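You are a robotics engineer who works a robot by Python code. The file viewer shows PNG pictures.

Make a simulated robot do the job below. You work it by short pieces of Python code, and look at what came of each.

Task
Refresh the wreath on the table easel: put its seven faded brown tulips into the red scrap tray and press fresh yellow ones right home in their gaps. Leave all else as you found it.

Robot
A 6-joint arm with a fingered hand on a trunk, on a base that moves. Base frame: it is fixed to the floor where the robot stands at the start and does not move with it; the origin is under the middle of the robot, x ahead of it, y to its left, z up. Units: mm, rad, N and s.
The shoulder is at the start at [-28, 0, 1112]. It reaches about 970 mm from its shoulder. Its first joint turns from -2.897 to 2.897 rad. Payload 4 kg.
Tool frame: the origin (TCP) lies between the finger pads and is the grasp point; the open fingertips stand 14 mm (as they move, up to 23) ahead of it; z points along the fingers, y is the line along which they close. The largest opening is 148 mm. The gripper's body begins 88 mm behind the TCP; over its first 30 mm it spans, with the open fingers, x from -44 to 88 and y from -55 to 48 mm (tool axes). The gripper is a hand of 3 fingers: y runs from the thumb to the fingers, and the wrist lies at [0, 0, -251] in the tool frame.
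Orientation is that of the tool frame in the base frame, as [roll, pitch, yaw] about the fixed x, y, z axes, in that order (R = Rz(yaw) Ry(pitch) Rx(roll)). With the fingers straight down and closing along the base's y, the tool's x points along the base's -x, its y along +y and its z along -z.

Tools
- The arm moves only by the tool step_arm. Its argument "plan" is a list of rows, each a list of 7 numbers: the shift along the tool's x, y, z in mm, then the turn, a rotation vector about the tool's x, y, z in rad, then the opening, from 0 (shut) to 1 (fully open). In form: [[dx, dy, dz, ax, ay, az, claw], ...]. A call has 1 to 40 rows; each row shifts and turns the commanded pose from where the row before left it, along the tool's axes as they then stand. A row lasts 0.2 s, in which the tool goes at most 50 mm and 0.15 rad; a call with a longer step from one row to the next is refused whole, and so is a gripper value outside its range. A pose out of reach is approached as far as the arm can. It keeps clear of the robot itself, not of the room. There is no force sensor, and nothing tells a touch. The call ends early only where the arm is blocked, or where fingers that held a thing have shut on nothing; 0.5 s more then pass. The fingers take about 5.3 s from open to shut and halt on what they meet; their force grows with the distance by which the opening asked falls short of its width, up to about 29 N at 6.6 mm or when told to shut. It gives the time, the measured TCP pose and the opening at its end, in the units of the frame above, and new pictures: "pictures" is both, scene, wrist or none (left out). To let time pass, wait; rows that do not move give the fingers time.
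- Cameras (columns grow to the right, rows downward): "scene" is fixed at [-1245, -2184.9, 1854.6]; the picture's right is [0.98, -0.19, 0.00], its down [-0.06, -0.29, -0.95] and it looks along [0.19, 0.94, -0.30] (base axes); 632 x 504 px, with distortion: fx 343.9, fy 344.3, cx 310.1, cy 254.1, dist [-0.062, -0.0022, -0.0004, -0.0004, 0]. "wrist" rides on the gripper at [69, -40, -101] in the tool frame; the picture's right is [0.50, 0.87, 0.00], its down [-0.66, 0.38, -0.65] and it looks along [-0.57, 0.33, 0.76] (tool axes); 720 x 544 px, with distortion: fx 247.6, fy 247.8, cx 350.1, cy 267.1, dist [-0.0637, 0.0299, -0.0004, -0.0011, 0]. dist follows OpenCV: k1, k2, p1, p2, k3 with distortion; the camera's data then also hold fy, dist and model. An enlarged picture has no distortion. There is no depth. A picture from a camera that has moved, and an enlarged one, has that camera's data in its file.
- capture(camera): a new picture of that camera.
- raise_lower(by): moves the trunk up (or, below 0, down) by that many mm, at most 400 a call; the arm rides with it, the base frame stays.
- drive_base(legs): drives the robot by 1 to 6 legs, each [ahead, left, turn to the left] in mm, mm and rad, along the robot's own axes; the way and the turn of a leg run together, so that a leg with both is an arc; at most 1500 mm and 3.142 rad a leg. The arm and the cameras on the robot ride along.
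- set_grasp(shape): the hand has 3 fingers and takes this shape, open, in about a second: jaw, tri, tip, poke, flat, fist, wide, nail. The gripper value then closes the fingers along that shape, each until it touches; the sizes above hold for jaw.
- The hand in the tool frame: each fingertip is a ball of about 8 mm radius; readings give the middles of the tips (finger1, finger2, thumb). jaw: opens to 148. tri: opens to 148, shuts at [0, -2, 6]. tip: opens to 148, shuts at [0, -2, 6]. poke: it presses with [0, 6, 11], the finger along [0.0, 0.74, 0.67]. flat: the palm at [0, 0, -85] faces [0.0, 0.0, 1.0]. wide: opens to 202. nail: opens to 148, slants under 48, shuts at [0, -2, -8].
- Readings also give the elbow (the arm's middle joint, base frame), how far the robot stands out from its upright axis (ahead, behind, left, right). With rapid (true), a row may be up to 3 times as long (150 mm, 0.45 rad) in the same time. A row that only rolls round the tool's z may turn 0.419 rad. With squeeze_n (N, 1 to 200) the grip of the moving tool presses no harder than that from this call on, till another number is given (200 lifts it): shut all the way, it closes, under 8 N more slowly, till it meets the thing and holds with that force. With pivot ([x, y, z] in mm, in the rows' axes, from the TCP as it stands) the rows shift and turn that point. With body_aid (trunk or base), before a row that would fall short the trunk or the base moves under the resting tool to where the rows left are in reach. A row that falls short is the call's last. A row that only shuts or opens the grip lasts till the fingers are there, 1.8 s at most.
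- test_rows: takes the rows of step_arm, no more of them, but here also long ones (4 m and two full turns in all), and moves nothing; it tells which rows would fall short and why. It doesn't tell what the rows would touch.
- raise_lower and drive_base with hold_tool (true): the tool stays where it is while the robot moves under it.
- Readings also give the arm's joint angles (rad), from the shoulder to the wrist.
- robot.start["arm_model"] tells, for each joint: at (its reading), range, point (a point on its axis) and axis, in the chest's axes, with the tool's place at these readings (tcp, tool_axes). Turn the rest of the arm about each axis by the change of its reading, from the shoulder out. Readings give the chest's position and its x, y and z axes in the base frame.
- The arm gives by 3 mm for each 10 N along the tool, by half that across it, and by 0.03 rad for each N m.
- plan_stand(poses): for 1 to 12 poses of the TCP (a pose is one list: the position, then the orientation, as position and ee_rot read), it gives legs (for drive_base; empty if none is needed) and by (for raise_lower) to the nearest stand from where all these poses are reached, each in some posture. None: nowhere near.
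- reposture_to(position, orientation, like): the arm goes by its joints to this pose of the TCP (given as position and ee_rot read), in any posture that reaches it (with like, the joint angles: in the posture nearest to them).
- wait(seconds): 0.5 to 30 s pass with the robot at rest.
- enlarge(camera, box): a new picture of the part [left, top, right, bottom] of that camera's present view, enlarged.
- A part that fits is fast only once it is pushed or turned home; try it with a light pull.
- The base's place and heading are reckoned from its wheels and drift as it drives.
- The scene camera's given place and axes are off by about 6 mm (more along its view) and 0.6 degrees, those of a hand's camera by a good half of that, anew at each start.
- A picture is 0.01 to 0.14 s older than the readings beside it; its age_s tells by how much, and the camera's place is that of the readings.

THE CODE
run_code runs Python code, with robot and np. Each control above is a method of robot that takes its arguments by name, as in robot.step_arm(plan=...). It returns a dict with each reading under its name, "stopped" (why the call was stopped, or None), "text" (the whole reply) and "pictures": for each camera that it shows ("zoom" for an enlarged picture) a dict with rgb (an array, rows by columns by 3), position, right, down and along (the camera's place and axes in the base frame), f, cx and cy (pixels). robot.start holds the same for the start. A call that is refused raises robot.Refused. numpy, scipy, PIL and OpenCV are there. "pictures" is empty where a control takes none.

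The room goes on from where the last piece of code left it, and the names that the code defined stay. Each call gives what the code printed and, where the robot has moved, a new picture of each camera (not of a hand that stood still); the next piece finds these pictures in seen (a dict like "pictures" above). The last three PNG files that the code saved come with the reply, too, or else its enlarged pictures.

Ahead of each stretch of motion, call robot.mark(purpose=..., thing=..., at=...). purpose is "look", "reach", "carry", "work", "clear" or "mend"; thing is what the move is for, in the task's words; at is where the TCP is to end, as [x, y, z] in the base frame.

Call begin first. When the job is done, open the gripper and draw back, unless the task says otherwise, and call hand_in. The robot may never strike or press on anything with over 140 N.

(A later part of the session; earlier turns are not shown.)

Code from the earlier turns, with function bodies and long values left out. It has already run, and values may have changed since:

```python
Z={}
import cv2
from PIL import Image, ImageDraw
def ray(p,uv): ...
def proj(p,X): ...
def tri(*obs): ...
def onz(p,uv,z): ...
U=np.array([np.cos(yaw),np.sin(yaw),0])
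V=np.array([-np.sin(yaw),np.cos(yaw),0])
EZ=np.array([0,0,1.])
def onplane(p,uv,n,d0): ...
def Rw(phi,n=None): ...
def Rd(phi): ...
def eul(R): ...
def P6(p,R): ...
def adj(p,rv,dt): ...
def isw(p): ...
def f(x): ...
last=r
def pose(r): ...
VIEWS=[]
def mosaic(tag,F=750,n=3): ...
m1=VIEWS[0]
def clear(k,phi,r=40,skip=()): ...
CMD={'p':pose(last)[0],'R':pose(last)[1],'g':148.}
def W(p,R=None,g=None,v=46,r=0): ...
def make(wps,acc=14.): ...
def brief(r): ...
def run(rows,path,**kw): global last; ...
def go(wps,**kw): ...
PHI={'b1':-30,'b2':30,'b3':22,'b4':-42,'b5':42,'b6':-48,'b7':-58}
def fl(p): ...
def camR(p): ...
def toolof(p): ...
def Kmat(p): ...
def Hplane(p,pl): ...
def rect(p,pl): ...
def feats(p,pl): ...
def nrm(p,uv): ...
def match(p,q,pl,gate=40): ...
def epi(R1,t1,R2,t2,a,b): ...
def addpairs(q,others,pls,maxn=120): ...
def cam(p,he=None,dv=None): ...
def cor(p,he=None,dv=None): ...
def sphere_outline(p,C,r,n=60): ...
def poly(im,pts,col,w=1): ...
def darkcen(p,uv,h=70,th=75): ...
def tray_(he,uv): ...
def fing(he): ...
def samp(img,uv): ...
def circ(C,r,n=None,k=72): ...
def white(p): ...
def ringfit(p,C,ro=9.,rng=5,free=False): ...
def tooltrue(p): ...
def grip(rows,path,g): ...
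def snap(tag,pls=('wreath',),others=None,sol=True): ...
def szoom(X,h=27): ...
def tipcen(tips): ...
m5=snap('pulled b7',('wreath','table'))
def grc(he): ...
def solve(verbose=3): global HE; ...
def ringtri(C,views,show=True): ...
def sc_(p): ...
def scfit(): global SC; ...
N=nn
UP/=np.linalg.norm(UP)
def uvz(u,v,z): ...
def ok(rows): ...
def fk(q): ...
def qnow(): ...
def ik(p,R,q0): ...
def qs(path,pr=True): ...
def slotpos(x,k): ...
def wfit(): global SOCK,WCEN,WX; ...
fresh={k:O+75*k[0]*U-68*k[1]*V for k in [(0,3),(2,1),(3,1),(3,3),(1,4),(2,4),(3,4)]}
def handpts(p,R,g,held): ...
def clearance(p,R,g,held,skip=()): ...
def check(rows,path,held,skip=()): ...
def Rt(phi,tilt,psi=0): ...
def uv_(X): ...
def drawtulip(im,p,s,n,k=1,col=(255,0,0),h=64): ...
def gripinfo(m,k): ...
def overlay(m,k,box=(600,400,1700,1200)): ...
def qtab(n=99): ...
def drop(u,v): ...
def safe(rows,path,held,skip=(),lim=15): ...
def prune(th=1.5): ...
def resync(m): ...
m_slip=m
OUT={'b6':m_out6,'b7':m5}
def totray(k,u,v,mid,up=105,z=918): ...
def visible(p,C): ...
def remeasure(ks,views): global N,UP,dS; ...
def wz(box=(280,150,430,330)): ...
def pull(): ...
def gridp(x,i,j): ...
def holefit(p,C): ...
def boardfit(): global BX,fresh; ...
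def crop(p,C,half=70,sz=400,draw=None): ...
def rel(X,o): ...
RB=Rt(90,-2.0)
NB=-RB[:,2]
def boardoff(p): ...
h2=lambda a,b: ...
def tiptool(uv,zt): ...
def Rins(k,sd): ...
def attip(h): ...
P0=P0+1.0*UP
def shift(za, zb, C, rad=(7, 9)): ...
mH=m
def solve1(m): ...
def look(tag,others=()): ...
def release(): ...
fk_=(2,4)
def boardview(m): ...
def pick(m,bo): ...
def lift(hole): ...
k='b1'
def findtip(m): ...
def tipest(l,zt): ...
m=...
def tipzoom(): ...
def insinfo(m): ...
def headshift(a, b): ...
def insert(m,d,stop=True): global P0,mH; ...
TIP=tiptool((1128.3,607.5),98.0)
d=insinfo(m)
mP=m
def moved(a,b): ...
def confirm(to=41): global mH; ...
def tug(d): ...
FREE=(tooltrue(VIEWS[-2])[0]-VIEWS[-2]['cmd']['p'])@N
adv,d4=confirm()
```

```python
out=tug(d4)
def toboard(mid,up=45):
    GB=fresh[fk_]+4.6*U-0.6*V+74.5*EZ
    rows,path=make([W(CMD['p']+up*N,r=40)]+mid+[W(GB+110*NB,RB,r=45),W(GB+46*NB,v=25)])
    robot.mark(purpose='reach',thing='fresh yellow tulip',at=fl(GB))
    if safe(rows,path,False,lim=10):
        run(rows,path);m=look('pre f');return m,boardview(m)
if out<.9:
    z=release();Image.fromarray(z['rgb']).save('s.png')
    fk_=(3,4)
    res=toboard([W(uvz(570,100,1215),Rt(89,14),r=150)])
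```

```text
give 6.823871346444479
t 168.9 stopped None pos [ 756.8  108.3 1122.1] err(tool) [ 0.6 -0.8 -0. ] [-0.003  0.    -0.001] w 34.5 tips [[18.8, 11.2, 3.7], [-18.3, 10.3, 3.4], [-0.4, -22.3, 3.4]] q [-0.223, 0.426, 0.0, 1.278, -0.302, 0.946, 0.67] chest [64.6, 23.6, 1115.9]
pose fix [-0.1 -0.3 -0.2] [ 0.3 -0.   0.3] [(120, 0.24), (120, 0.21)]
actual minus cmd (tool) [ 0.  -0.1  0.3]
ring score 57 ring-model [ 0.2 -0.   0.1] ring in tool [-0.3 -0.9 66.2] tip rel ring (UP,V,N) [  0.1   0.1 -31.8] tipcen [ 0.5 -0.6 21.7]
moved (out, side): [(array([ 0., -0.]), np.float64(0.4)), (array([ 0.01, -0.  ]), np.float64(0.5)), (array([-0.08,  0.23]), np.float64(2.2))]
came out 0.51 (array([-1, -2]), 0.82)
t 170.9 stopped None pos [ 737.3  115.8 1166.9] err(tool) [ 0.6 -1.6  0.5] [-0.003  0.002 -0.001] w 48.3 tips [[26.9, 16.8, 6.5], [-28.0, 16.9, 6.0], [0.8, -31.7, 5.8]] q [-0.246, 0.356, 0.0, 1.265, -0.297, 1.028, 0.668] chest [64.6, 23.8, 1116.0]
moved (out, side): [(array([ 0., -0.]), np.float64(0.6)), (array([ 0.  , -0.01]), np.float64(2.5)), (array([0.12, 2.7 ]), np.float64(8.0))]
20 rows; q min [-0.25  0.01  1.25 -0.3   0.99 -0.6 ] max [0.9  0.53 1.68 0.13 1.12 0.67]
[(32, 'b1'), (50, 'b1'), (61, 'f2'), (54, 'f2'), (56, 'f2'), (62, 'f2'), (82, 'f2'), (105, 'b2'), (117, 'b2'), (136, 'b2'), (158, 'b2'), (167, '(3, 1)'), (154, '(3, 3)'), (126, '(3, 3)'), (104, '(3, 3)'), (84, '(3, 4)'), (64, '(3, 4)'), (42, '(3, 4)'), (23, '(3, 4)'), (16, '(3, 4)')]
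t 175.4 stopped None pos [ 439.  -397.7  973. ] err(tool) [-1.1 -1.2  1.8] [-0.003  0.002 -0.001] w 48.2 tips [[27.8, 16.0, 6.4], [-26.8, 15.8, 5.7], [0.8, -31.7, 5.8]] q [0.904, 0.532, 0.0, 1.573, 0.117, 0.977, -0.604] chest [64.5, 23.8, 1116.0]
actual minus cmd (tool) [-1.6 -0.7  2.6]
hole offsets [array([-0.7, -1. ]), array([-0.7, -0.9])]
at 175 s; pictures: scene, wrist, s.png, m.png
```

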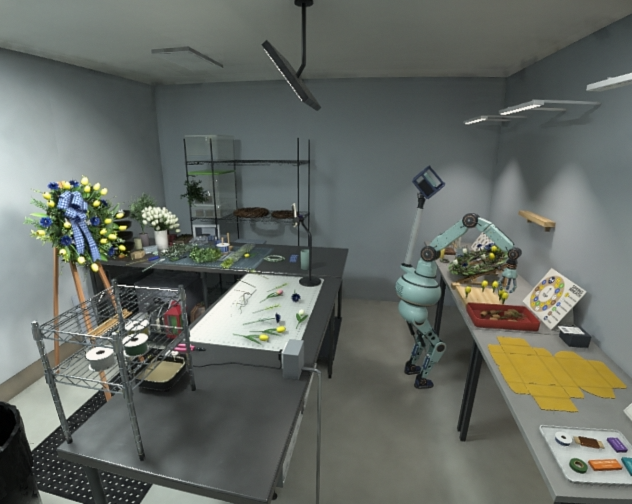

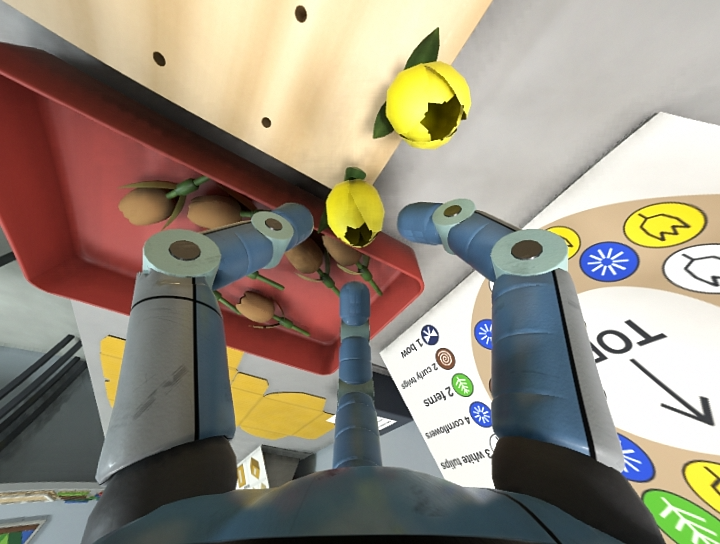

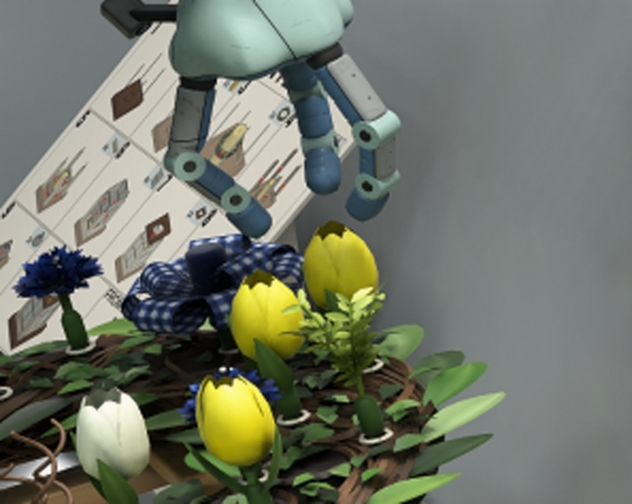

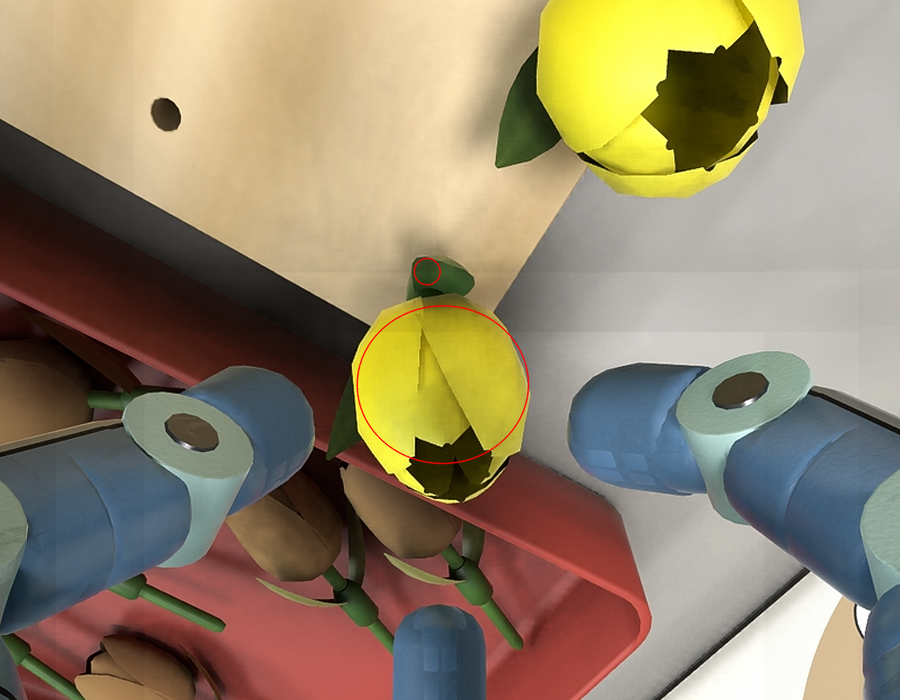

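```python
m,bo=res;k='b7';PHI['b7']=62;PHI['b6']=73
res=pick(m,bo-0.5*U)
if res:
    TIP,SD=res;RI=Rins(k,SD)
    rows,path=make([W(CMD['p']+115*EZ,r=50),W(uvz(530,170,1255),Rt(75,12),r=150),W(attip(135),RI,r=45),W(attip(50),v=28),W(attip(14),v=16)])
    print(safe(rows,path,True))
```

```text
t 177.9 stopped None pos [ 440.3 -394.2  929.9] err(tool) [1.2 0.4 0.9] [-0.001  0.002 -0.001] w 31.6 tips [[21.3, 12.0, 5.6], [-18.6, 11.0, 4.4], [0.5, -19.4, 5.4]] q [0.89, 0.586, 0.0, 1.611, 0.124, 0.887, -0.604] chest [64.5, 23.8, 1116.0]
actual minus cmd (tool) [ 0.2 -0.   0.5]
hole offsets [array([-0.3, -0.5]), array([-0.5, -0.3])]
tipcen [ 1.6  2.5 21.9] rel hole [ 7.2  3.1 70.3] hole in tool [-1.6 -2.4 76.2]
t 179.6 stopped None pos [ 442.4 -394.7  991. ] err(tool) [ 1.5  0.4 -0.2] [-0.003  0.002 -0.001] w 31.6 tips [[21.3, 12.0, 5.6], [-18.6, 11.0, 4.4], [0.5, -19.4, 5.4]] q [0.901, 0.508, 0.0, 1.555, 0.113, 1.019, -0.595] chest [64.6, 23.8, 1116.0]
actual minus cmd (tool) [0.2 0.5 0.1]
width 30.2
tip px [1130.543  607.   ] [1127.353  626.5  ] tip [ -1.4   0.  101. ] stem dir [-0.031 -0.002  1.   ] tipcen [ 1.6  2.5 21.9]
26 rows; q min [-0.71 -0.08  1.37 -0.49  0.98 -0.59] max [0.92 0.5  1.65 0.11 1.27 0.72]
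[(42, '(3, 3)'), (44, '(3, 3)'), (49, '(3, 3)'), (64, '(3, 3)'), (72, '(3, 3)'), (91, '(3, 3)'), (120, '(3, 1)'), (123, '(3, 1)'), (139, '(3, 1)'), (130, 'b2'), (93, 'b2'), (62, 'b2'), (47, 'b2'), (56, 'b2'), (58, 'c4'), (75, 'c4'), (93, 'Y'), (98, 'bow'), (97, 'bow'), (74, 't2'), (49, 't2'), (39, 't2'), (36, 'c3'), (37, 'c3'), (35, 'c3'), (31, 't2')]
True
at 180 s; pictures: scene, wrist, l.png
```

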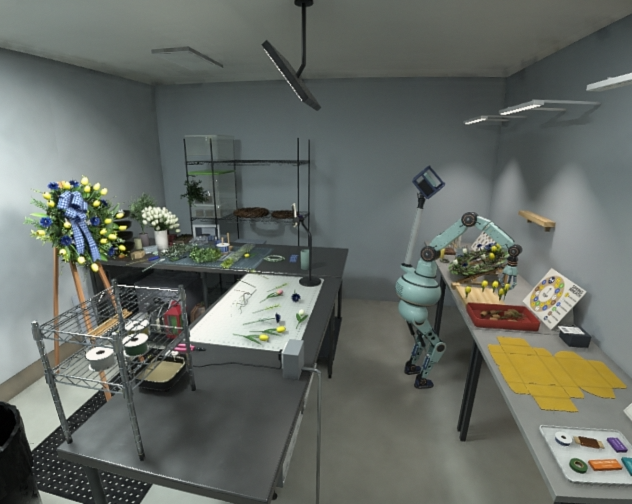

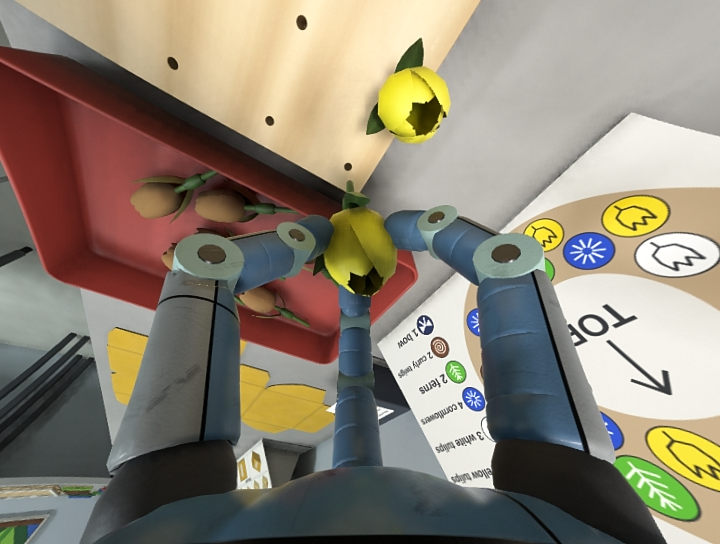

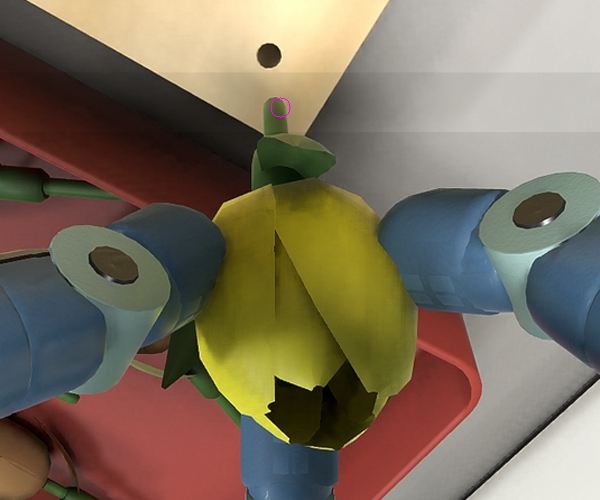

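```python
def stemdir(tip,tips):
    tc=tipcen(tips);sd=np.r_[tip[:2]-(tc[:2]-[0,2.8]),tip[2]-6];return sd/sd[2]
ZT=101.;TIP=tiptool((1125.5,607),ZT);SD=stemdir(TIP,last['fingertips']);print(TIP,SD);RI=Rins(k,SD);mL=VIEWS[-1]
rows,path=make([W(CMD['p']+115*EZ,r=50),W(uvz(530,170,1250),Rt(75,12),r=150),W(attip(135),RI,r=45),W(attip(50),v=28),W(attip(14),v=16)])
if safe(rows,path,True):
    run(rows,path);m=mP=look('pre-ins '+k,[m1,m5,OUT['b6'],Z['w2']]);print(headshift(mL,m));d=insinfo(m)
```

```text
[ -2.072  -1.138 101.   ] [-0.038 -0.009  1.   ]
26 rows; q min [-0.71 -0.08  1.38 -0.49  0.97 -0.59] max [0.92 0.5  1.65 0.11 1.27 0.72]
[(42, '(3, 3)'), (44, '(3, 3)'), (49, '(3, 3)'), (64, '(3, 3)'), (71, '(3, 3)'), (90, '(3, 3)'), (118, '(3, 1)'), (121, '(3, 1)'), (137, '(3, 1)'), (128, 'b2'), (91, 'b2'), (59, 'b2'), (43, 'b2'), (54, 'b2'), (56, 'c4'), (74, 'c4'), (92, 'Y'), (97, 'bow'), (96, 'bow'), (74, 't2'), (49, 't2'), (39, 't2'), (35, 'c3'), (36, 'c3'), (34, 'c3'), (32, 't2')]
t 185.3 stopped None pos [ 645.8  299.3 1095.8] err(tool) [ 0.5 -0.   2.6] [-0.003 -0.002 -0.001] w 32.0 tips [[19.5, 11.9, 5.4], [-18.6, 11.0, 4.4], [0.5, -19.4, 5.4]] q [-0.63, 0.375, 0.0, 1.47, -0.496, 0.965, 0.723] chest [64.6, 23.8, 1116.0]
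pose fix [-0.   0.2 -0.6] [-0.4 -0.3 -1.1] [(49, 0.43), (34, 0.69), (18, 2.99), (35, 0.34)]
actual minus cmd (tool) [ 0.1 -0.5  1.5]
(array([-1,  2]), 0.47)
ring score 140 ring-model [ 0.1  0.3 -0. ] ring in tool [ -2.2  -1.  113.5] tip rel ring (UP,V,N) [-0.1 -0.4 12.5] tipcen [ 0.7  1.9 21.3]
at 185 s; pictures: scene, wrist, m.png
```

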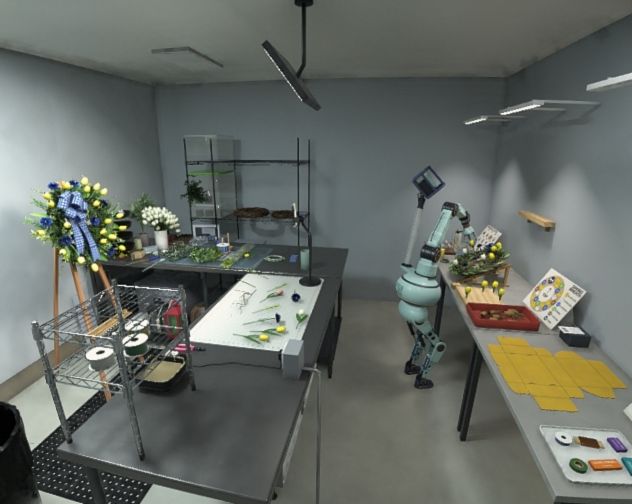

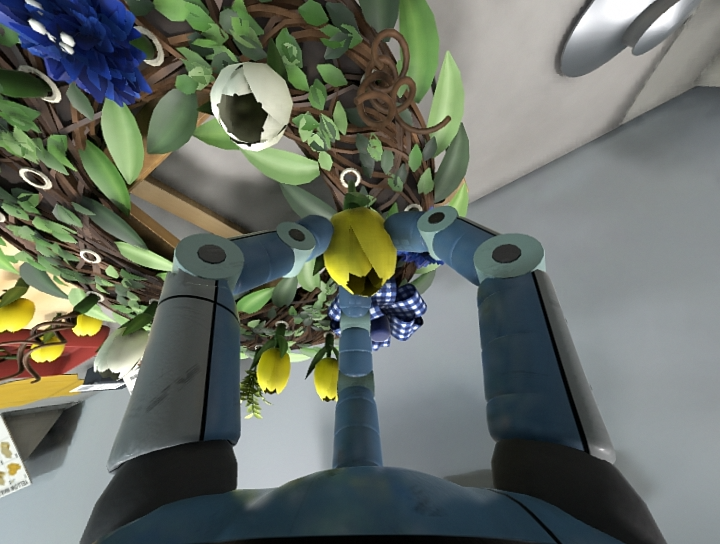

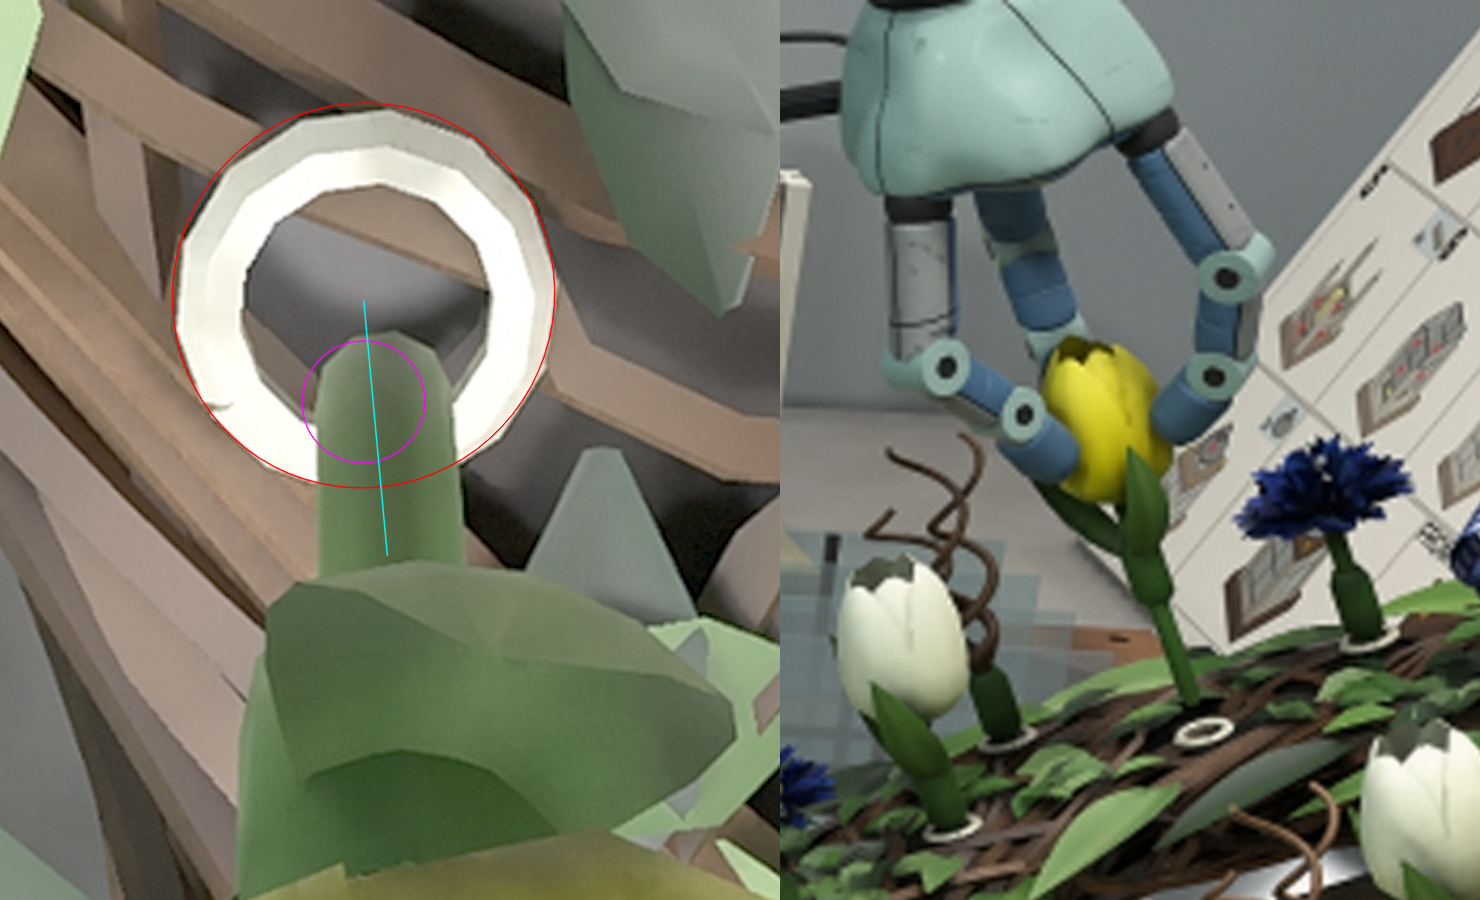

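```python
def insert(m,d):
    global P0,mH,FREE
    P0=CMD['p']-d;FREE=(tooltrue(m)[0]-CMD['p'])@N+1.2
    robot.mark(purpose='work',thing='fresh yellow tulip into its gap',at=fl(P0-33*N))
    r=go([W(P0+5*N,v=6),W(P0-31*N,v=5.5),W(P0-40.3*N,v=2.5)])
    mH=look('home '+k,[m,OUT[k]]);d3=insinfo(mH);print('head shift',headshift(m,mH));return d3
def settip(x,ytop):
    global TIP
    TIP=tiptool((x/6+1065,(ytop+63)/6+540),ZT);return insinfo(mP)
d=settip(383,333);d3=insert(mP,d)
```

```text
ring score 140 ring-model [ 0.1  0.3 -0. ] ring in tool [ -2.2  -1.  113.5] tip rel ring (UP,V,N) [ 0.1  0.5 12.5] tipcen [ 0.7  1.9 21.3]
t 188.2 stopped None pos [ 661.   292.3 1055.8] err(tool) [ 0.7 -1.  -6.9] [-0.01  -0.001  0.001] w 33.3 tips [[21.6, 12.2, 4.2], [-18.2, 11.8, 3.6], [0.4, -19.6, 4.0]] q [-0.595, 0.438, 0.0, 1.491, -0.517, 0.873, 0.738] chest [62.9, 23.8, 1115.9]
pose fix [ 0.2 -1.3  0.1] [ 0.9 -0.8  0.3] [(120, 0.29), (21, 1.3)]
actual minus cmd (tool) [ 0.4 -1.2 -6.2]
ring score 76 ring-model [ 0.   0.3 -0. ] ring in tool [-0.3  0.2 68.5] tip rel ring (UP,V,N) [ -0.2  -0.  -32.6] tipcen [ 1.8  2.4 22.1]
head shift (array([3, 3]), 0.58)
at 188 s; pictures: scene, wrist, m.png
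```

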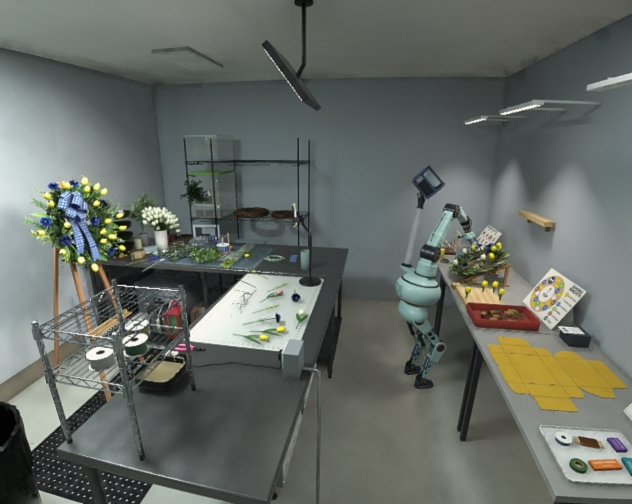

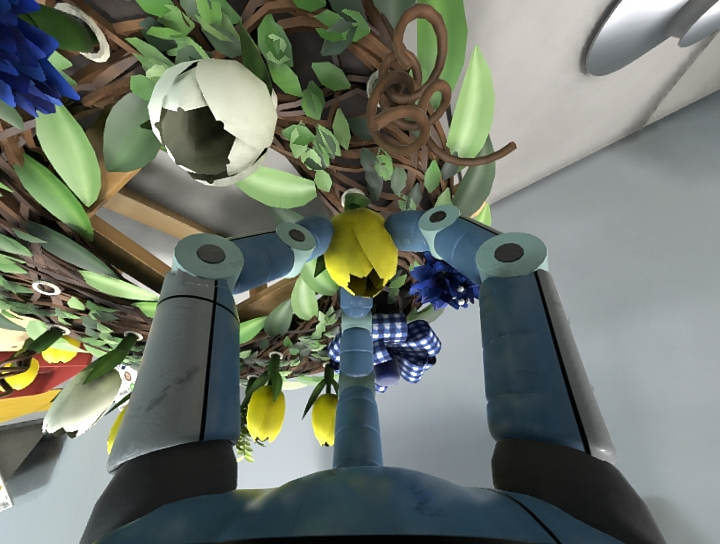

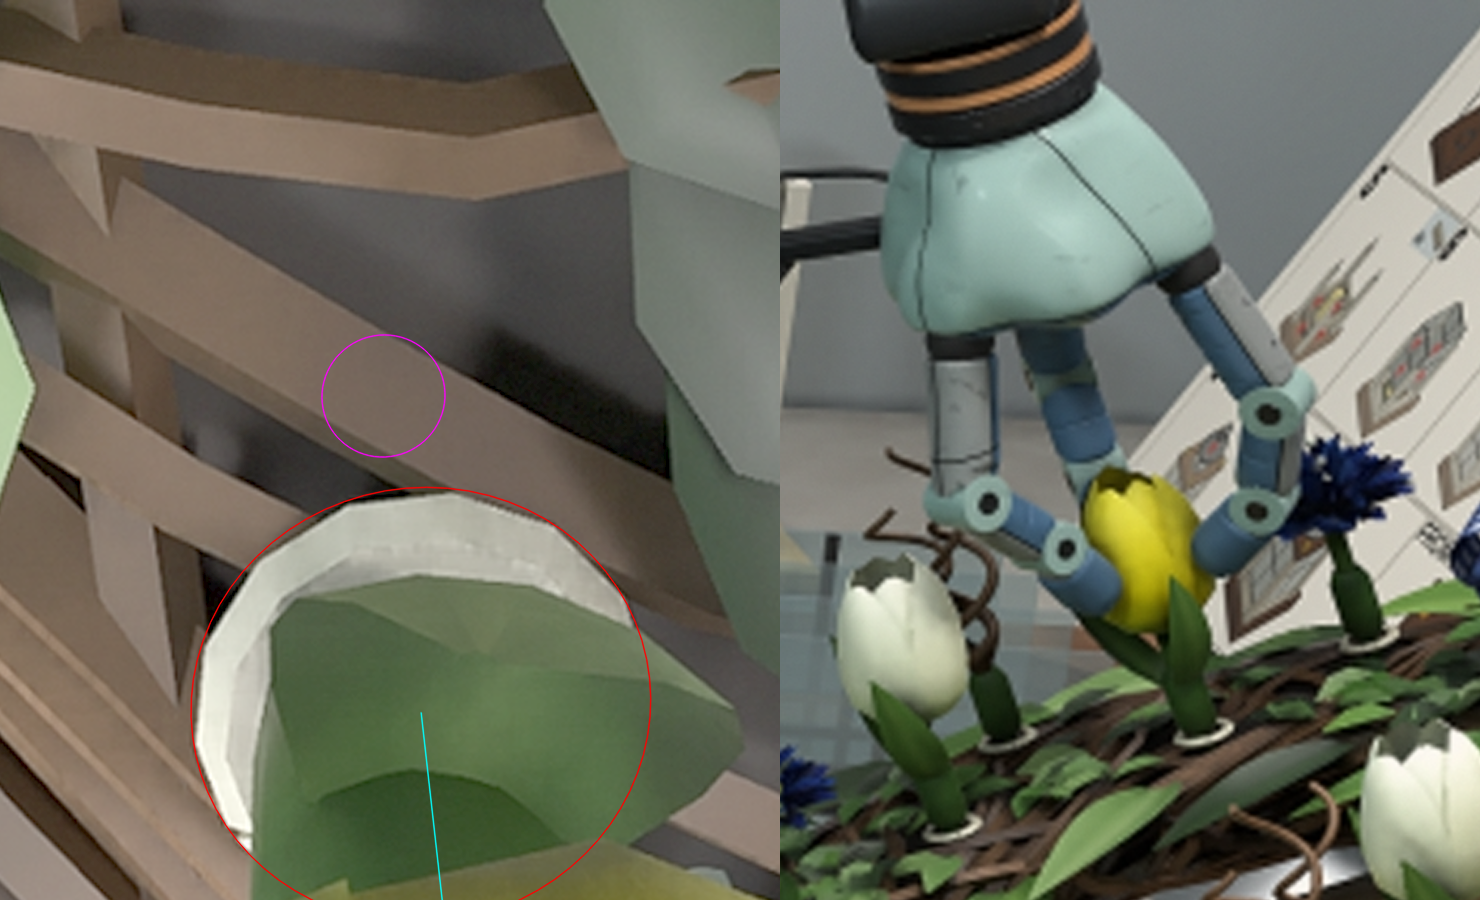

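```python
out=tug(d3)
if out<.9:
    z=release();Image.fromarray(z['rgb']).save('s.png')
    fk_=(3,3)
    res=toboard([W(uvz(510,170,1180),Rt(75,12),r=150)])
```

```text
give 6.526679084096573
t 189.3 stopped None pos [ 661.2  292.1 1055.6] err(tool) [ 0.2 -1.   1.4] [-0.006 -0.006 -0.   ] w 33.1 tips [[21.6, 12.2, 4.2], [-17.4, 12.2, 4.7], [0.4, -19.6, 4.0]] q [-0.597, 0.435, 0.0, 1.492, -0.517, 0.878, 0.74] chest [65.1, 24.9, 1116.6]
pose fix [-0.8 -2.2 -0.7] [ 0.5 -0.9 -0.2] [(120, 0.35), (22, 0.47)]
actual minus cmd (tool) [ 0.1 -1.3  1.4]
ring score 75 ring-model [-0.1  0.3 -0.1] ring in tool [-0.1  0.4 68.8] tip rel ring (UP,V,N) [ -0.4  -0.4 -32.2] tipcen [ 2.1  2.2 21.9]
moved (out, side): [(array([ 0.01, -0.05]), np.float64(0.7)), (array([-0.08, -0.05]), np.float64(0.7)), (array([-0.03, -0.1 ]), np.float64(1.8))]
came out -0.08 (array([-1, -2]), 0.82)
t 191.3 stopped None pos [ 641.7  301.1 1102.5] err(tool) [ 1.8 -0.8 -0.1] [-0.004  0.     0.001] w 46.3 tips [[27.7, 16.0, 6.4], [-29.1, 15.6, 5.2], [0.0, -31.6, 5.4]] q [-0.637, 0.365, 0.0, 1.471, -0.494, 0.974, 0.724] chest [64.9, 25.1, 1116.7]
moved (out, side): [(array([0.1 , 0.96]), np.float64(2.4)), (array([0.4 , 1.05]), np.float64(1.3)), (array([0.52, 1.59]), np.float64(7.0))]
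21 rows; q min [-0.65 -0.09  1.46 -0.48  0.93 -0.49] max [0.79 0.45 1.86 0.11 1.07 0.71]
[(36, 'b7'), (53, 'b7'), (66, 'b7'), (81, 'b7'), (96, 'Y'), (88, 'c4'), (76, 'c4'), (75, 'b2'), (66, 'b2'), (61, 'b2'), (63, 'b2'), (79, 'b2'), (103, 'b2'), (131, 'b2'), (117, '(3, 1)'), (105, '(3, 3)'), (83, '(3, 3)'), (64, '(3, 3)'), (43, '(3, 3)'), (23, '(3, 3)'), (16, '(3, 3)')]
t 196.0 stopped None pos [ 464.8 -334.7  973. ] err(tool) [-0.8  0.2  1.7] [-0.004  0.002  0.004] w 46.3 tips [[27.7, 16.0, 6.4], [-29.1, 15.6, 5.2], [0.0, -31.6, 5.4]] q [0.789, 0.45, 0.0, 1.695, 0.115, 0.927, -0.489] chest [64.9, 25.2, 1116.7]
actual minus cmd (tool) [-0.1  0.5  2.3]
hole offsets [array([ 0.2, -0.3]), array([-0.1, -0.5]), array([-0.1, -0.2]), array([-0.5, -0.4]), array([-0.5, -0.2]), array([-0.8, -0.7])]
at 196 s; pictures: scene, wrist, s.png, m.png
```

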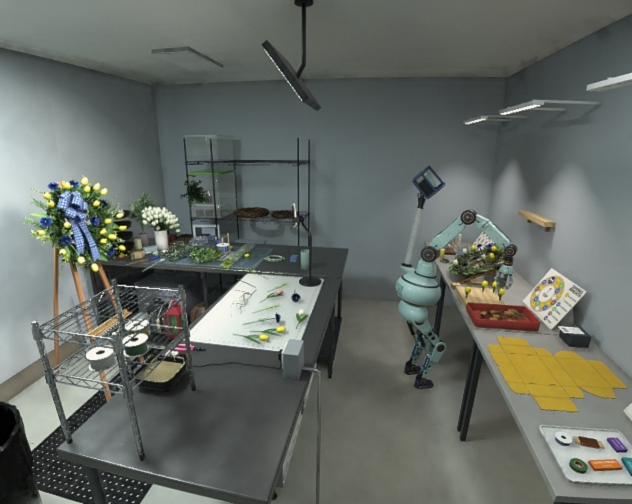

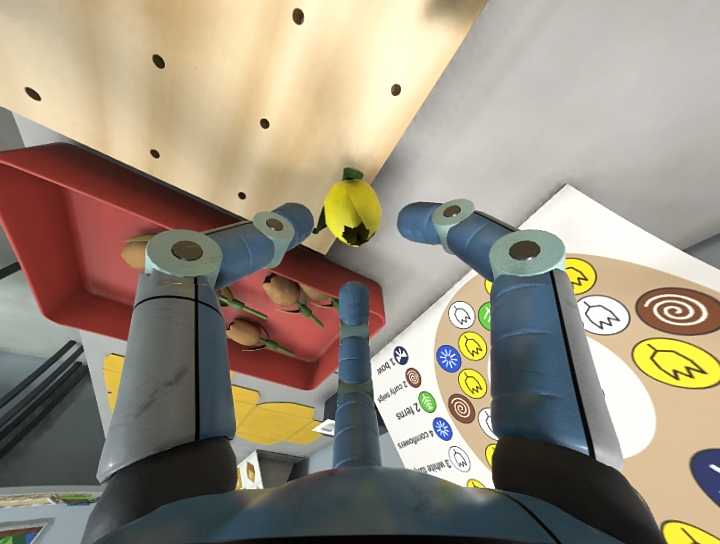

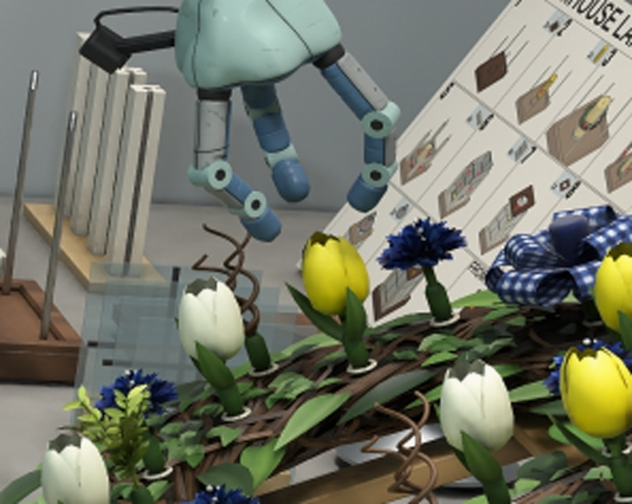

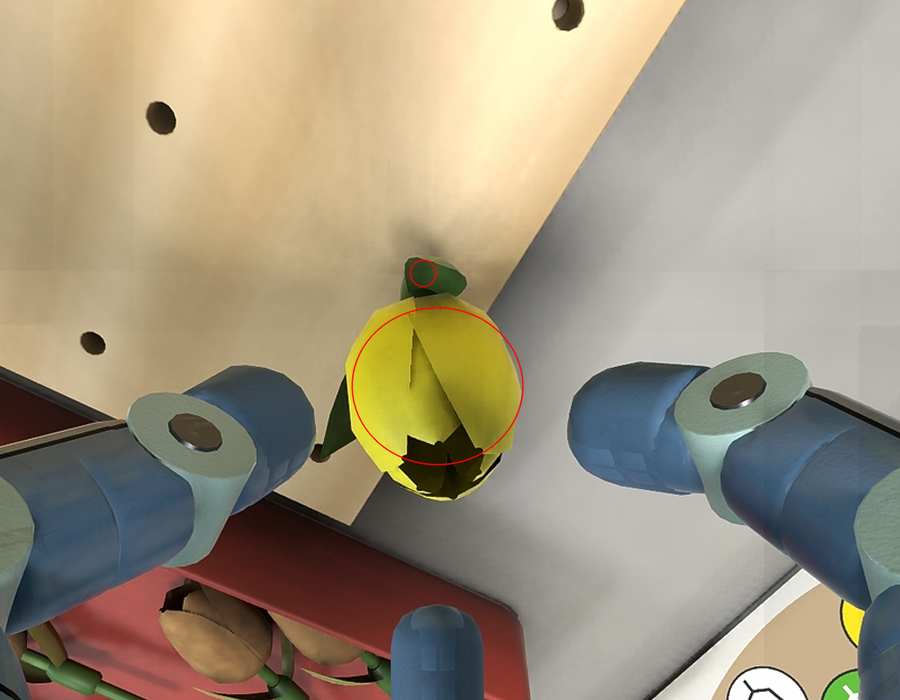

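```python
def findtip(m):
    sub=m['rgb'][580:628,1095:1160].astype(float);bg=np.median(sub[:25,:,0]);mk=((sub[...,0]<.76*bg)&(sub[...,2]<.8*sub[...,1])).astype(np.uint8)
    n,lab,st,_=cv2.connectedComponentsWithStats(mk);mk=lab==1+st[1:,4].argmax();w=mk.sum(1);y0=np.argmax(w>=7)
    xs=[np.nonzero(mk[y])[0].mean() for y in range(y0+7,y0+16)];print('width',w[y0+10:y0+16].mean())
    return np.array([1095+np.mean(xs),580+y0+9.]),w[y0+10:y0+16].mean()
def carry(mid,top=135,up=115,others=()):
    global TIP,SD,RI,ZT,mL,mP
    mL=VIEWS[-1];ZT=TIP[2];SD=stemdir(TIP,last['fingertips']);RI=Rins(k,SD);print(TIP,SD)
    rows,path=make([W(CMD['p']+up*EZ,r=50)]+mid+[W(attip(top),RI,r=45),W(attip(50),v=28),W(attip(14),v=16)])
    if np.hypot(*TIP[:2])<5 and safe(rows,path,True):
        run(rows,path);mP=look('pre-ins '+k,others);return insinfo(mP)
m,bo=res;k='b6'
res=pick(m,bo-0.3*U)
if res:
    TIP,SD=res
    d=carry([W(uvz(480,160,1230),Rt(80,6),r=150)],top=140,others=[m1,OUT['b5'],m_slip,OUT['b6'],Z['w2']])
```

```text
t 198.4 stopped None pos [ 463.9 -332.4  929.9] err(tool) [0.4 0.7 0.6] [-0.004  0.002  0.004] w 29.0 tips [[20.3, 12.4, 5.8], [-19.7, 10.9, 5.7], [-0.3, -19.9, 5.0]] q [0.778, 0.513, 0.0, 1.731, 0.124, 0.827, -0.492] chest [64.9, 25.1, 1116.7]
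actual minus cmd (tool) [0.8 0.5 0.7]
hole offsets [array([-0.8, -0.6]), array([-0.8, -0.6]), array([-0.8, -0.5]), array([-0.8, -0.7]), array([-0.8, -0.5])]
tipcen [ 0.7  2.2 22.1] rel hole [ 7.3  2.  69.8] hole in tool [-1.5 -2.9 75.7]
t 200.1 stopped None pos [ 464.7 -333.   989.5] err(tool) [ 0.2 -0.4  1. ] [-0.005  0.002  0.004] w 29.0 tips [[20.3, 12.4, 5.8], [-20.3, 10.8, 4.8], [-0.3, -19.9, 5.0]] q [0.791, 0.422, 0.0, 1.686, 0.113, 0.963, -0.487] chest [65.0, 25.0, 1116.7]
actual minus cmd (tool) [0.4 0.1 0.8]
width 22.666666666666668
tip px [1123.722  605.   ] 22.666666666666668 tip [ -1.7  -1.9 100.5] stem dir [-0.021 -0.021  1.   ] tipcen [ 0.4  2.4 22.3]
[ -1.661  -1.916 100.474] [-0.021 -0.016  1.   ]
26 rows; q min [-0.97 -0.19  1.56 -0.67  0.88 -0.48] max [0.8  0.41 1.85 0.11 1.27 1.34]
[(66, 'floor'), (88, 'floor'), (115, '(3, 1)'), (117, '(3, 1)'), (104, '(3, 1)'), (97, '(3, 1)'), (105, '(3, 1)'), (127, '(3, 1)'), (109, 't1'), (75, 't1'), (50, 't1'), (42, 't1'), (55, 'Wr'), (72, 'Wr'), (102, 'Wr'), (77, 'f1'), (65, 'f1'), (62, 'c2'), (60, 'c2'), (64, 'c2'), (55, 'c2'), (43, 'c2'), (38, 'c2'), (38, 'c2'), (35, 'c2'), (34, 'c2')]
t 205.8 stopped None pos [ 522.7  352.3 1037.3] err(tool) [ 2.  -1.7  1.2] [0.001 0.004 0.003] w 29.6 tips [[20.3, 12.4, 5.8], [-19.0, 12.3, 4.8], [-0.3, -19.9, 5.0]] q [-0.871, 0.318, 0.0, 1.791, -0.674, 0.873, 1.346] chest [64.9, 25.1, 1116.7]
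pose fix [ 0.4  0.6 -0.2] [-0.8 -0.2 -0.5] [(16, 1.36), (84, 0.41), (84, 0.44), (31, 0.45), (16, 10.14)]
actual minus cmd (tool) [ 0.5 -0.9  1.7]
ring score 128 ring-model [-0.   0.2 -0. ] ring in tool [ -2.8  -1.1 112.7] tip rel ring (UP,V,N) [-1.2  0.5 12.3] tipcen [ 0.7  2.2 22.1]
at 206 s; pictures: scene, wrist, l.png, m.png
```

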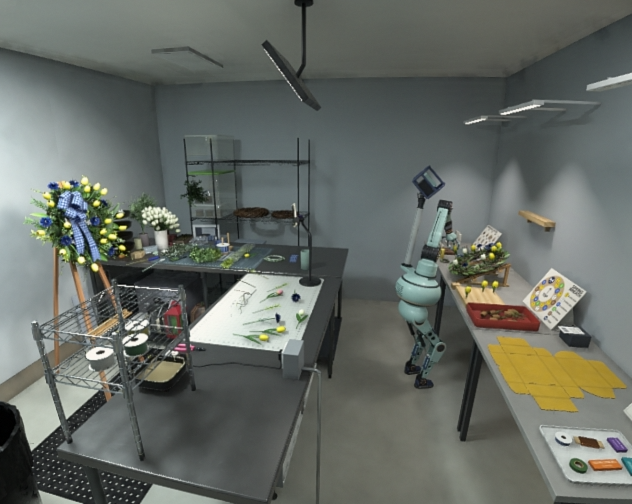

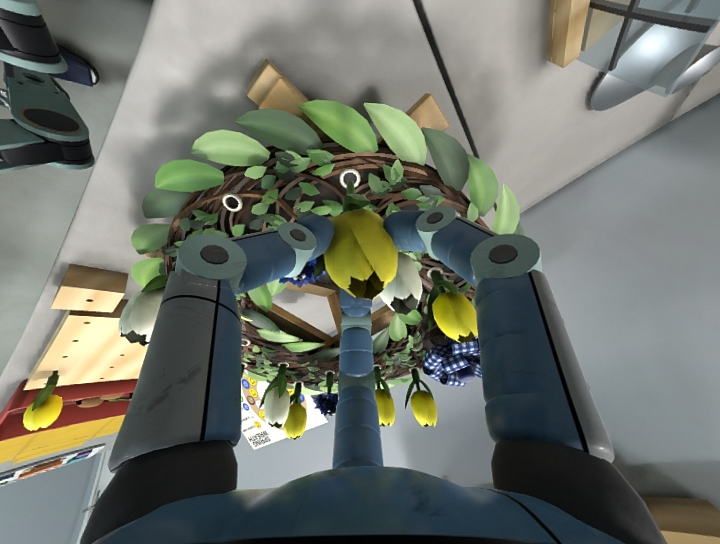

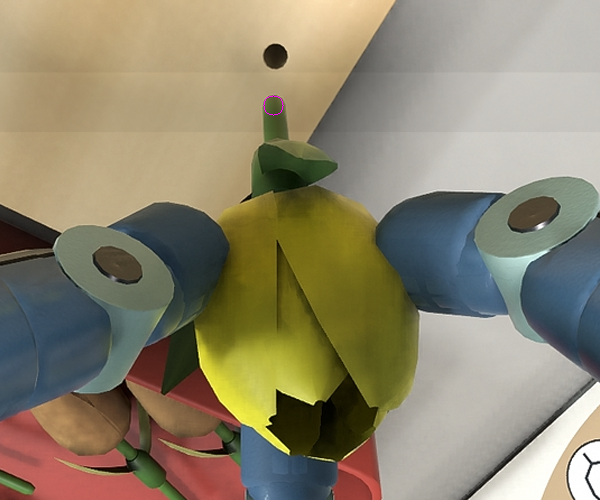

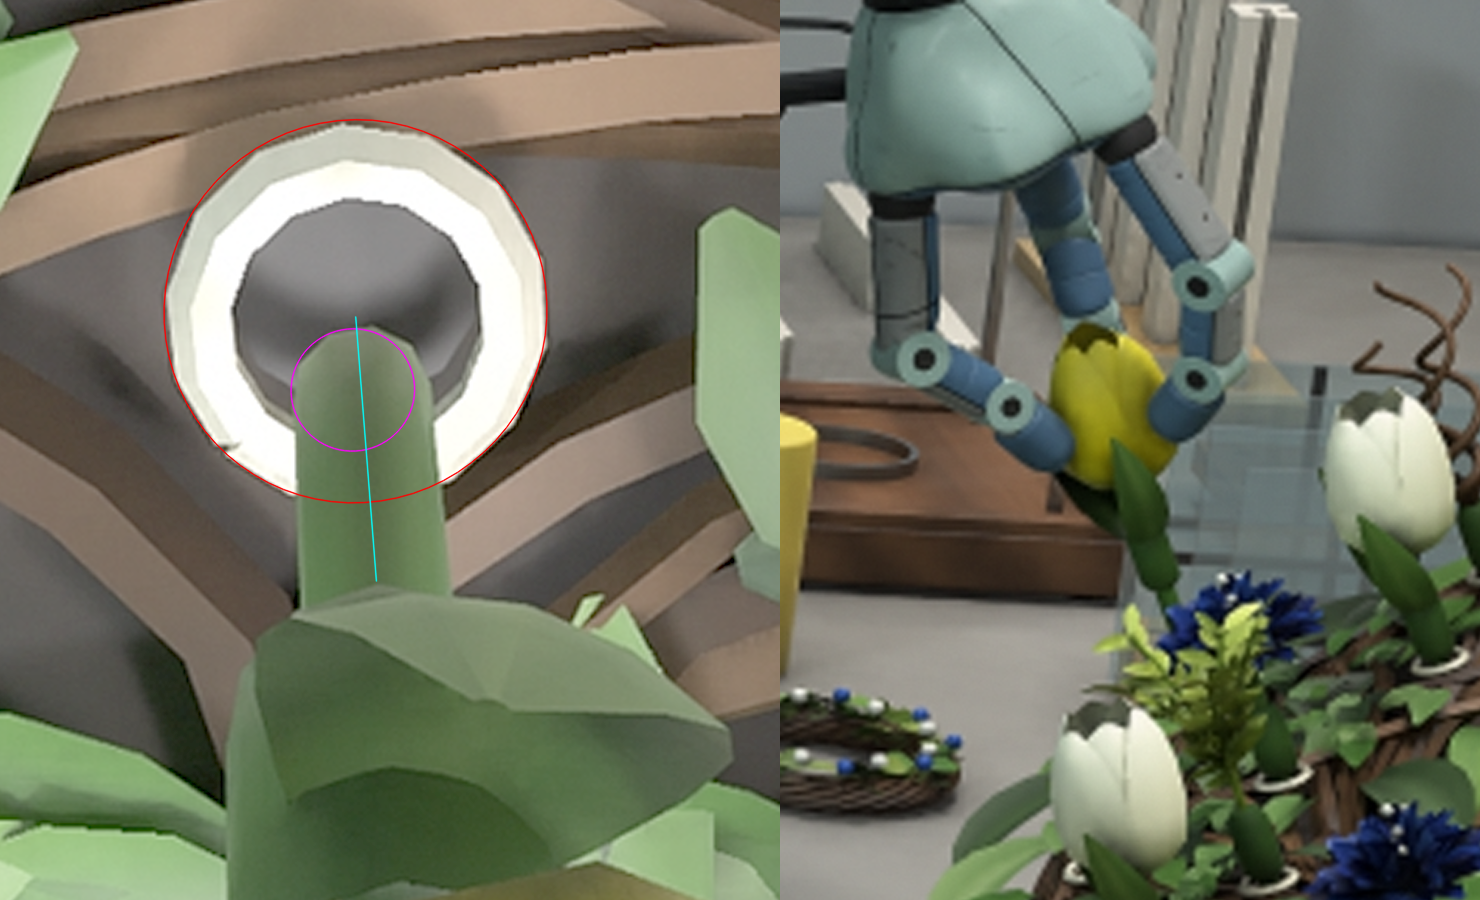

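```python
d=settip(362,326);OUT[k]=OUT['b5'];d3=insert(mP,d)
```

```text
ring score 128 ring-model [-0.   0.2 -0. ] ring in tool [ -2.8  -1.1 112.7] tip rel ring (UP,V,N) [-0.9  0.8 12.3] tipcen [ 0.7  2.2 22.1]
t 208.7 stopped None pos [541.7 342.8 996.7] err(tool) [ 0.4 -0.2 -5.7] [-0.003  0.002  0.001] w 30.8 tips [[19.4, 12.0, 4.8], [-19.0, 12.3, 4.8], [-0.3, -19.9, 5.0]] q [-0.82, 0.391, 0.0, 1.806, -0.728, 0.778, 1.377] chest [63.7, 24.8, 1116.3]
pose fix [ 1.6  0.9 -1. ] [-0.8  0.2  0.6] [(120, 0.48), (58, 0.49)]
actual minus cmd (tool) [-0.5 -0.5 -4.5]
ring score 76 ring-model [ 0.   0.3 -0. ] ring in tool [ 0.9 -1.6 66.4] tip rel ring (UP,V,N) [  1.   -1.2 -34.1] tipcen [ 0.1  1.9 21.8]
head shift (array([1, 6]), 0.52)
at 209 s; pictures: scene, wrist, m.png
```

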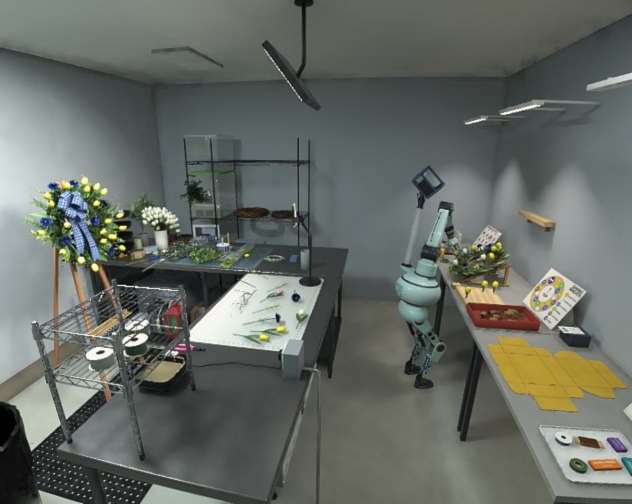

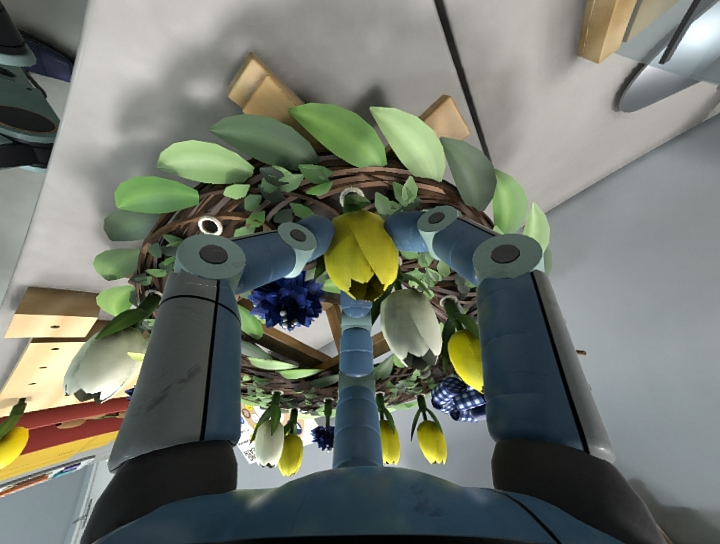

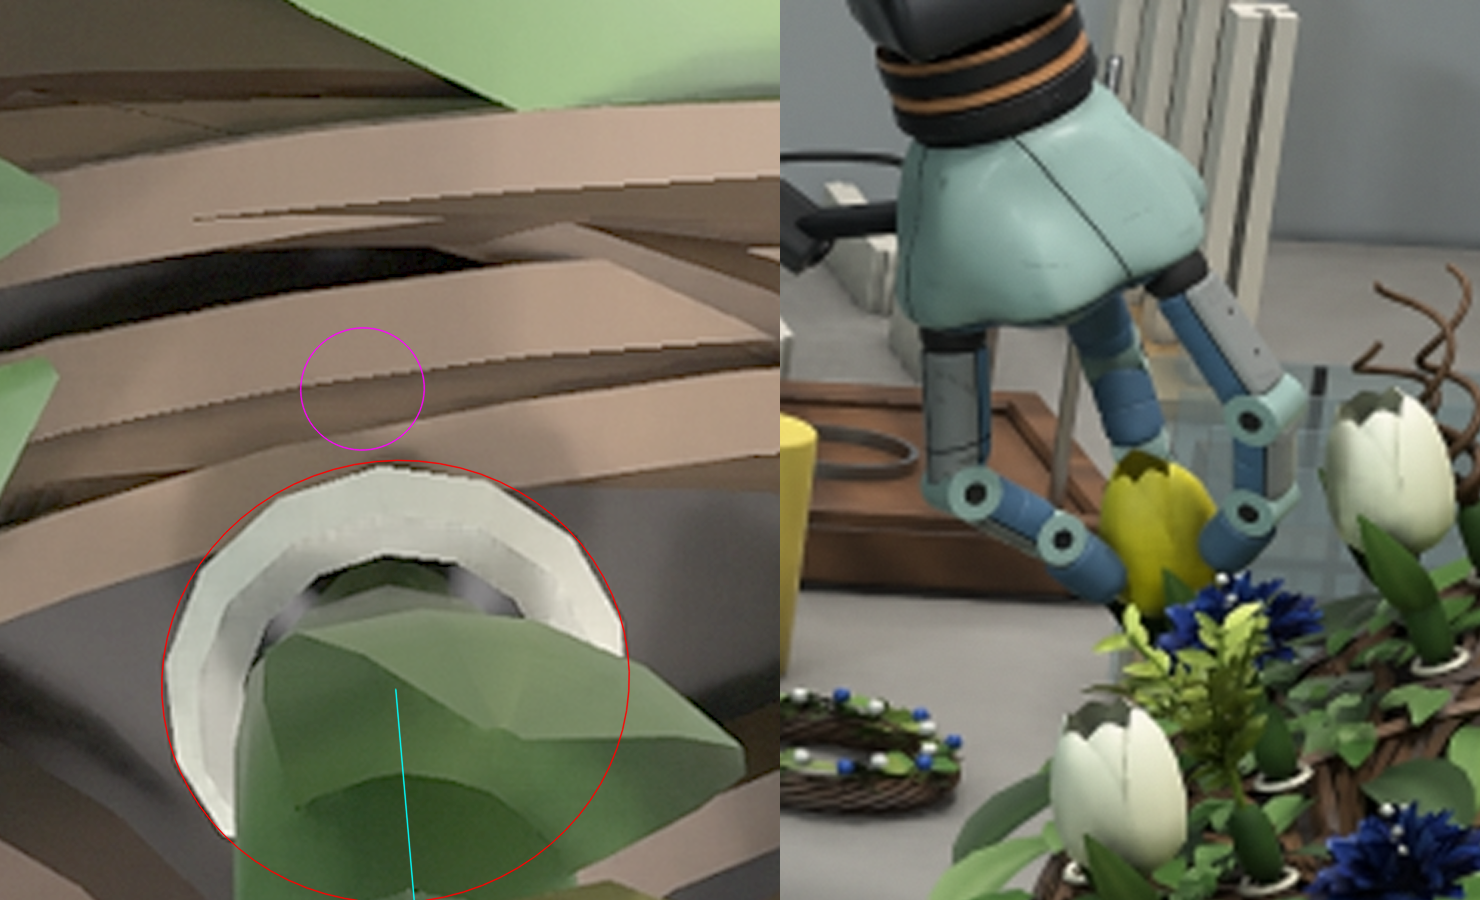

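```python
out=tug(d3)
if out<.9:
    z=release();Image.fromarray(z['rgb']).save('s.png')
    fk_=(2,1)
    res=toboard([W(uvz(440,230,1125),Rt(82,8),r=120)],up=50)
```

```text
give 5.0176605492821125
t 209.6 stopped None pos [541.5 342.1 997.5] err(tool) [-0.6 -0.1  0.1] [-0.003  0.    -0.002] w 30.5 tips [[19.4, 12.0, 4.8], [-18.7, 10.0, 5.6], [-0.3, -19.9, 5.0]] q [-0.822, 0.386, 0.0, 1.81, -0.726, 0.784, 1.375] chest [64.2, 23.9, 1116.8]
pose fix [-0.4 -1.5 -0.4] [ 0.5 -1.6  1.3] [(120, 0.34), (64, 0.45)]
actual minus cmd (tool) [-1.1 -1.   0.8]
ring score 74 ring-model [-0.1  0.  -0.1] ring in tool [ 1.1 -1.2 67.7] tip rel ring (UP,V,N) [  0.7  -1.6 -32.9] tipcen [ 0.9  1.4 21.4]
moved (out, side): [(array([ 0., -0.]), np.float64(0.5)), (array([-0.02, -0.08]), np.float64(2.1)), (array([-0.24, -0.32]), np.float64(2.5))]
came out 0.58 (array([-2, -3]), 0.67)
t 211.9 stopped None pos [ 523.1  350.2 1040.4] err(tool) [ 0.6 -0.7  2.7] [-0.002 -0.001 -0.001] w 49.2 tips [[28.5, 16.1, 6.2], [-28.3, 16.0, 6.2], [-0.2, -32.7, 5.9]] q [-0.873, 0.314, 0.0, 1.787, -0.674, 0.885, 1.337] chest [64.3, 23.8, 1116.9]
moved (out, side): [(array([ 0.  , -0.01]), np.float64(3.1)), (array([-0.08, -0.18]), np.float64(5.3)), (array([-0.06, -0.04]), np.float64(4.3))]
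18 rows; q min [-0.9  -0.14  1.77 -0.66  0.77 -0.25] max [0.55 0.3  2.09 0.1  0.97 1.33]
[(34, 'b6'), (54, 'b6'), (68, 'b6'), (67, 'f1'), (55, 'f1'), (62, 'f1'), (84, 'f1'), (60, 't1'), (33, 't1'), (28, 't1'), (12, 't1'), (29, 't1'), (60, 't1'), (81, '(2, 1)'), (64, '(2, 1)'), (43, '(2, 1)'), (23, '(2, 1)'), (16, '(2, 1)')]
t 216.0 stopped None pos [ 444.  -181.1  975.3] err(tool) [-0.7  0.3 -0.6] [-0.    -0.    -0.002] w 49.2 tips [[28.5, 16.1, 6.2], [-28.3, 16.0, 6.2], [-0.2, -32.7, 5.9]] q [0.55, 0.195, 0.0, 2.084, 0.098, 0.775, -0.255] chest [64.1, 23.9, 1116.9]
actual minus cmd (tool) [-0.8  0.6  0.5]
hole offsets [array([-1. , -0.2]), array([-0.9, -0. ]), array([-1.2, -0.1]), array([-1.1, -0. ]), array([-1.3, -0.1]), array([-1.1,  0.1]), array([-1. ,  0.1]), array([-1.6,  0.1]), array([-1.3,  0.2]), array([-1.1,  0.2])]
at 216 s; pictures: scene, wrist, s.png, m.png
```

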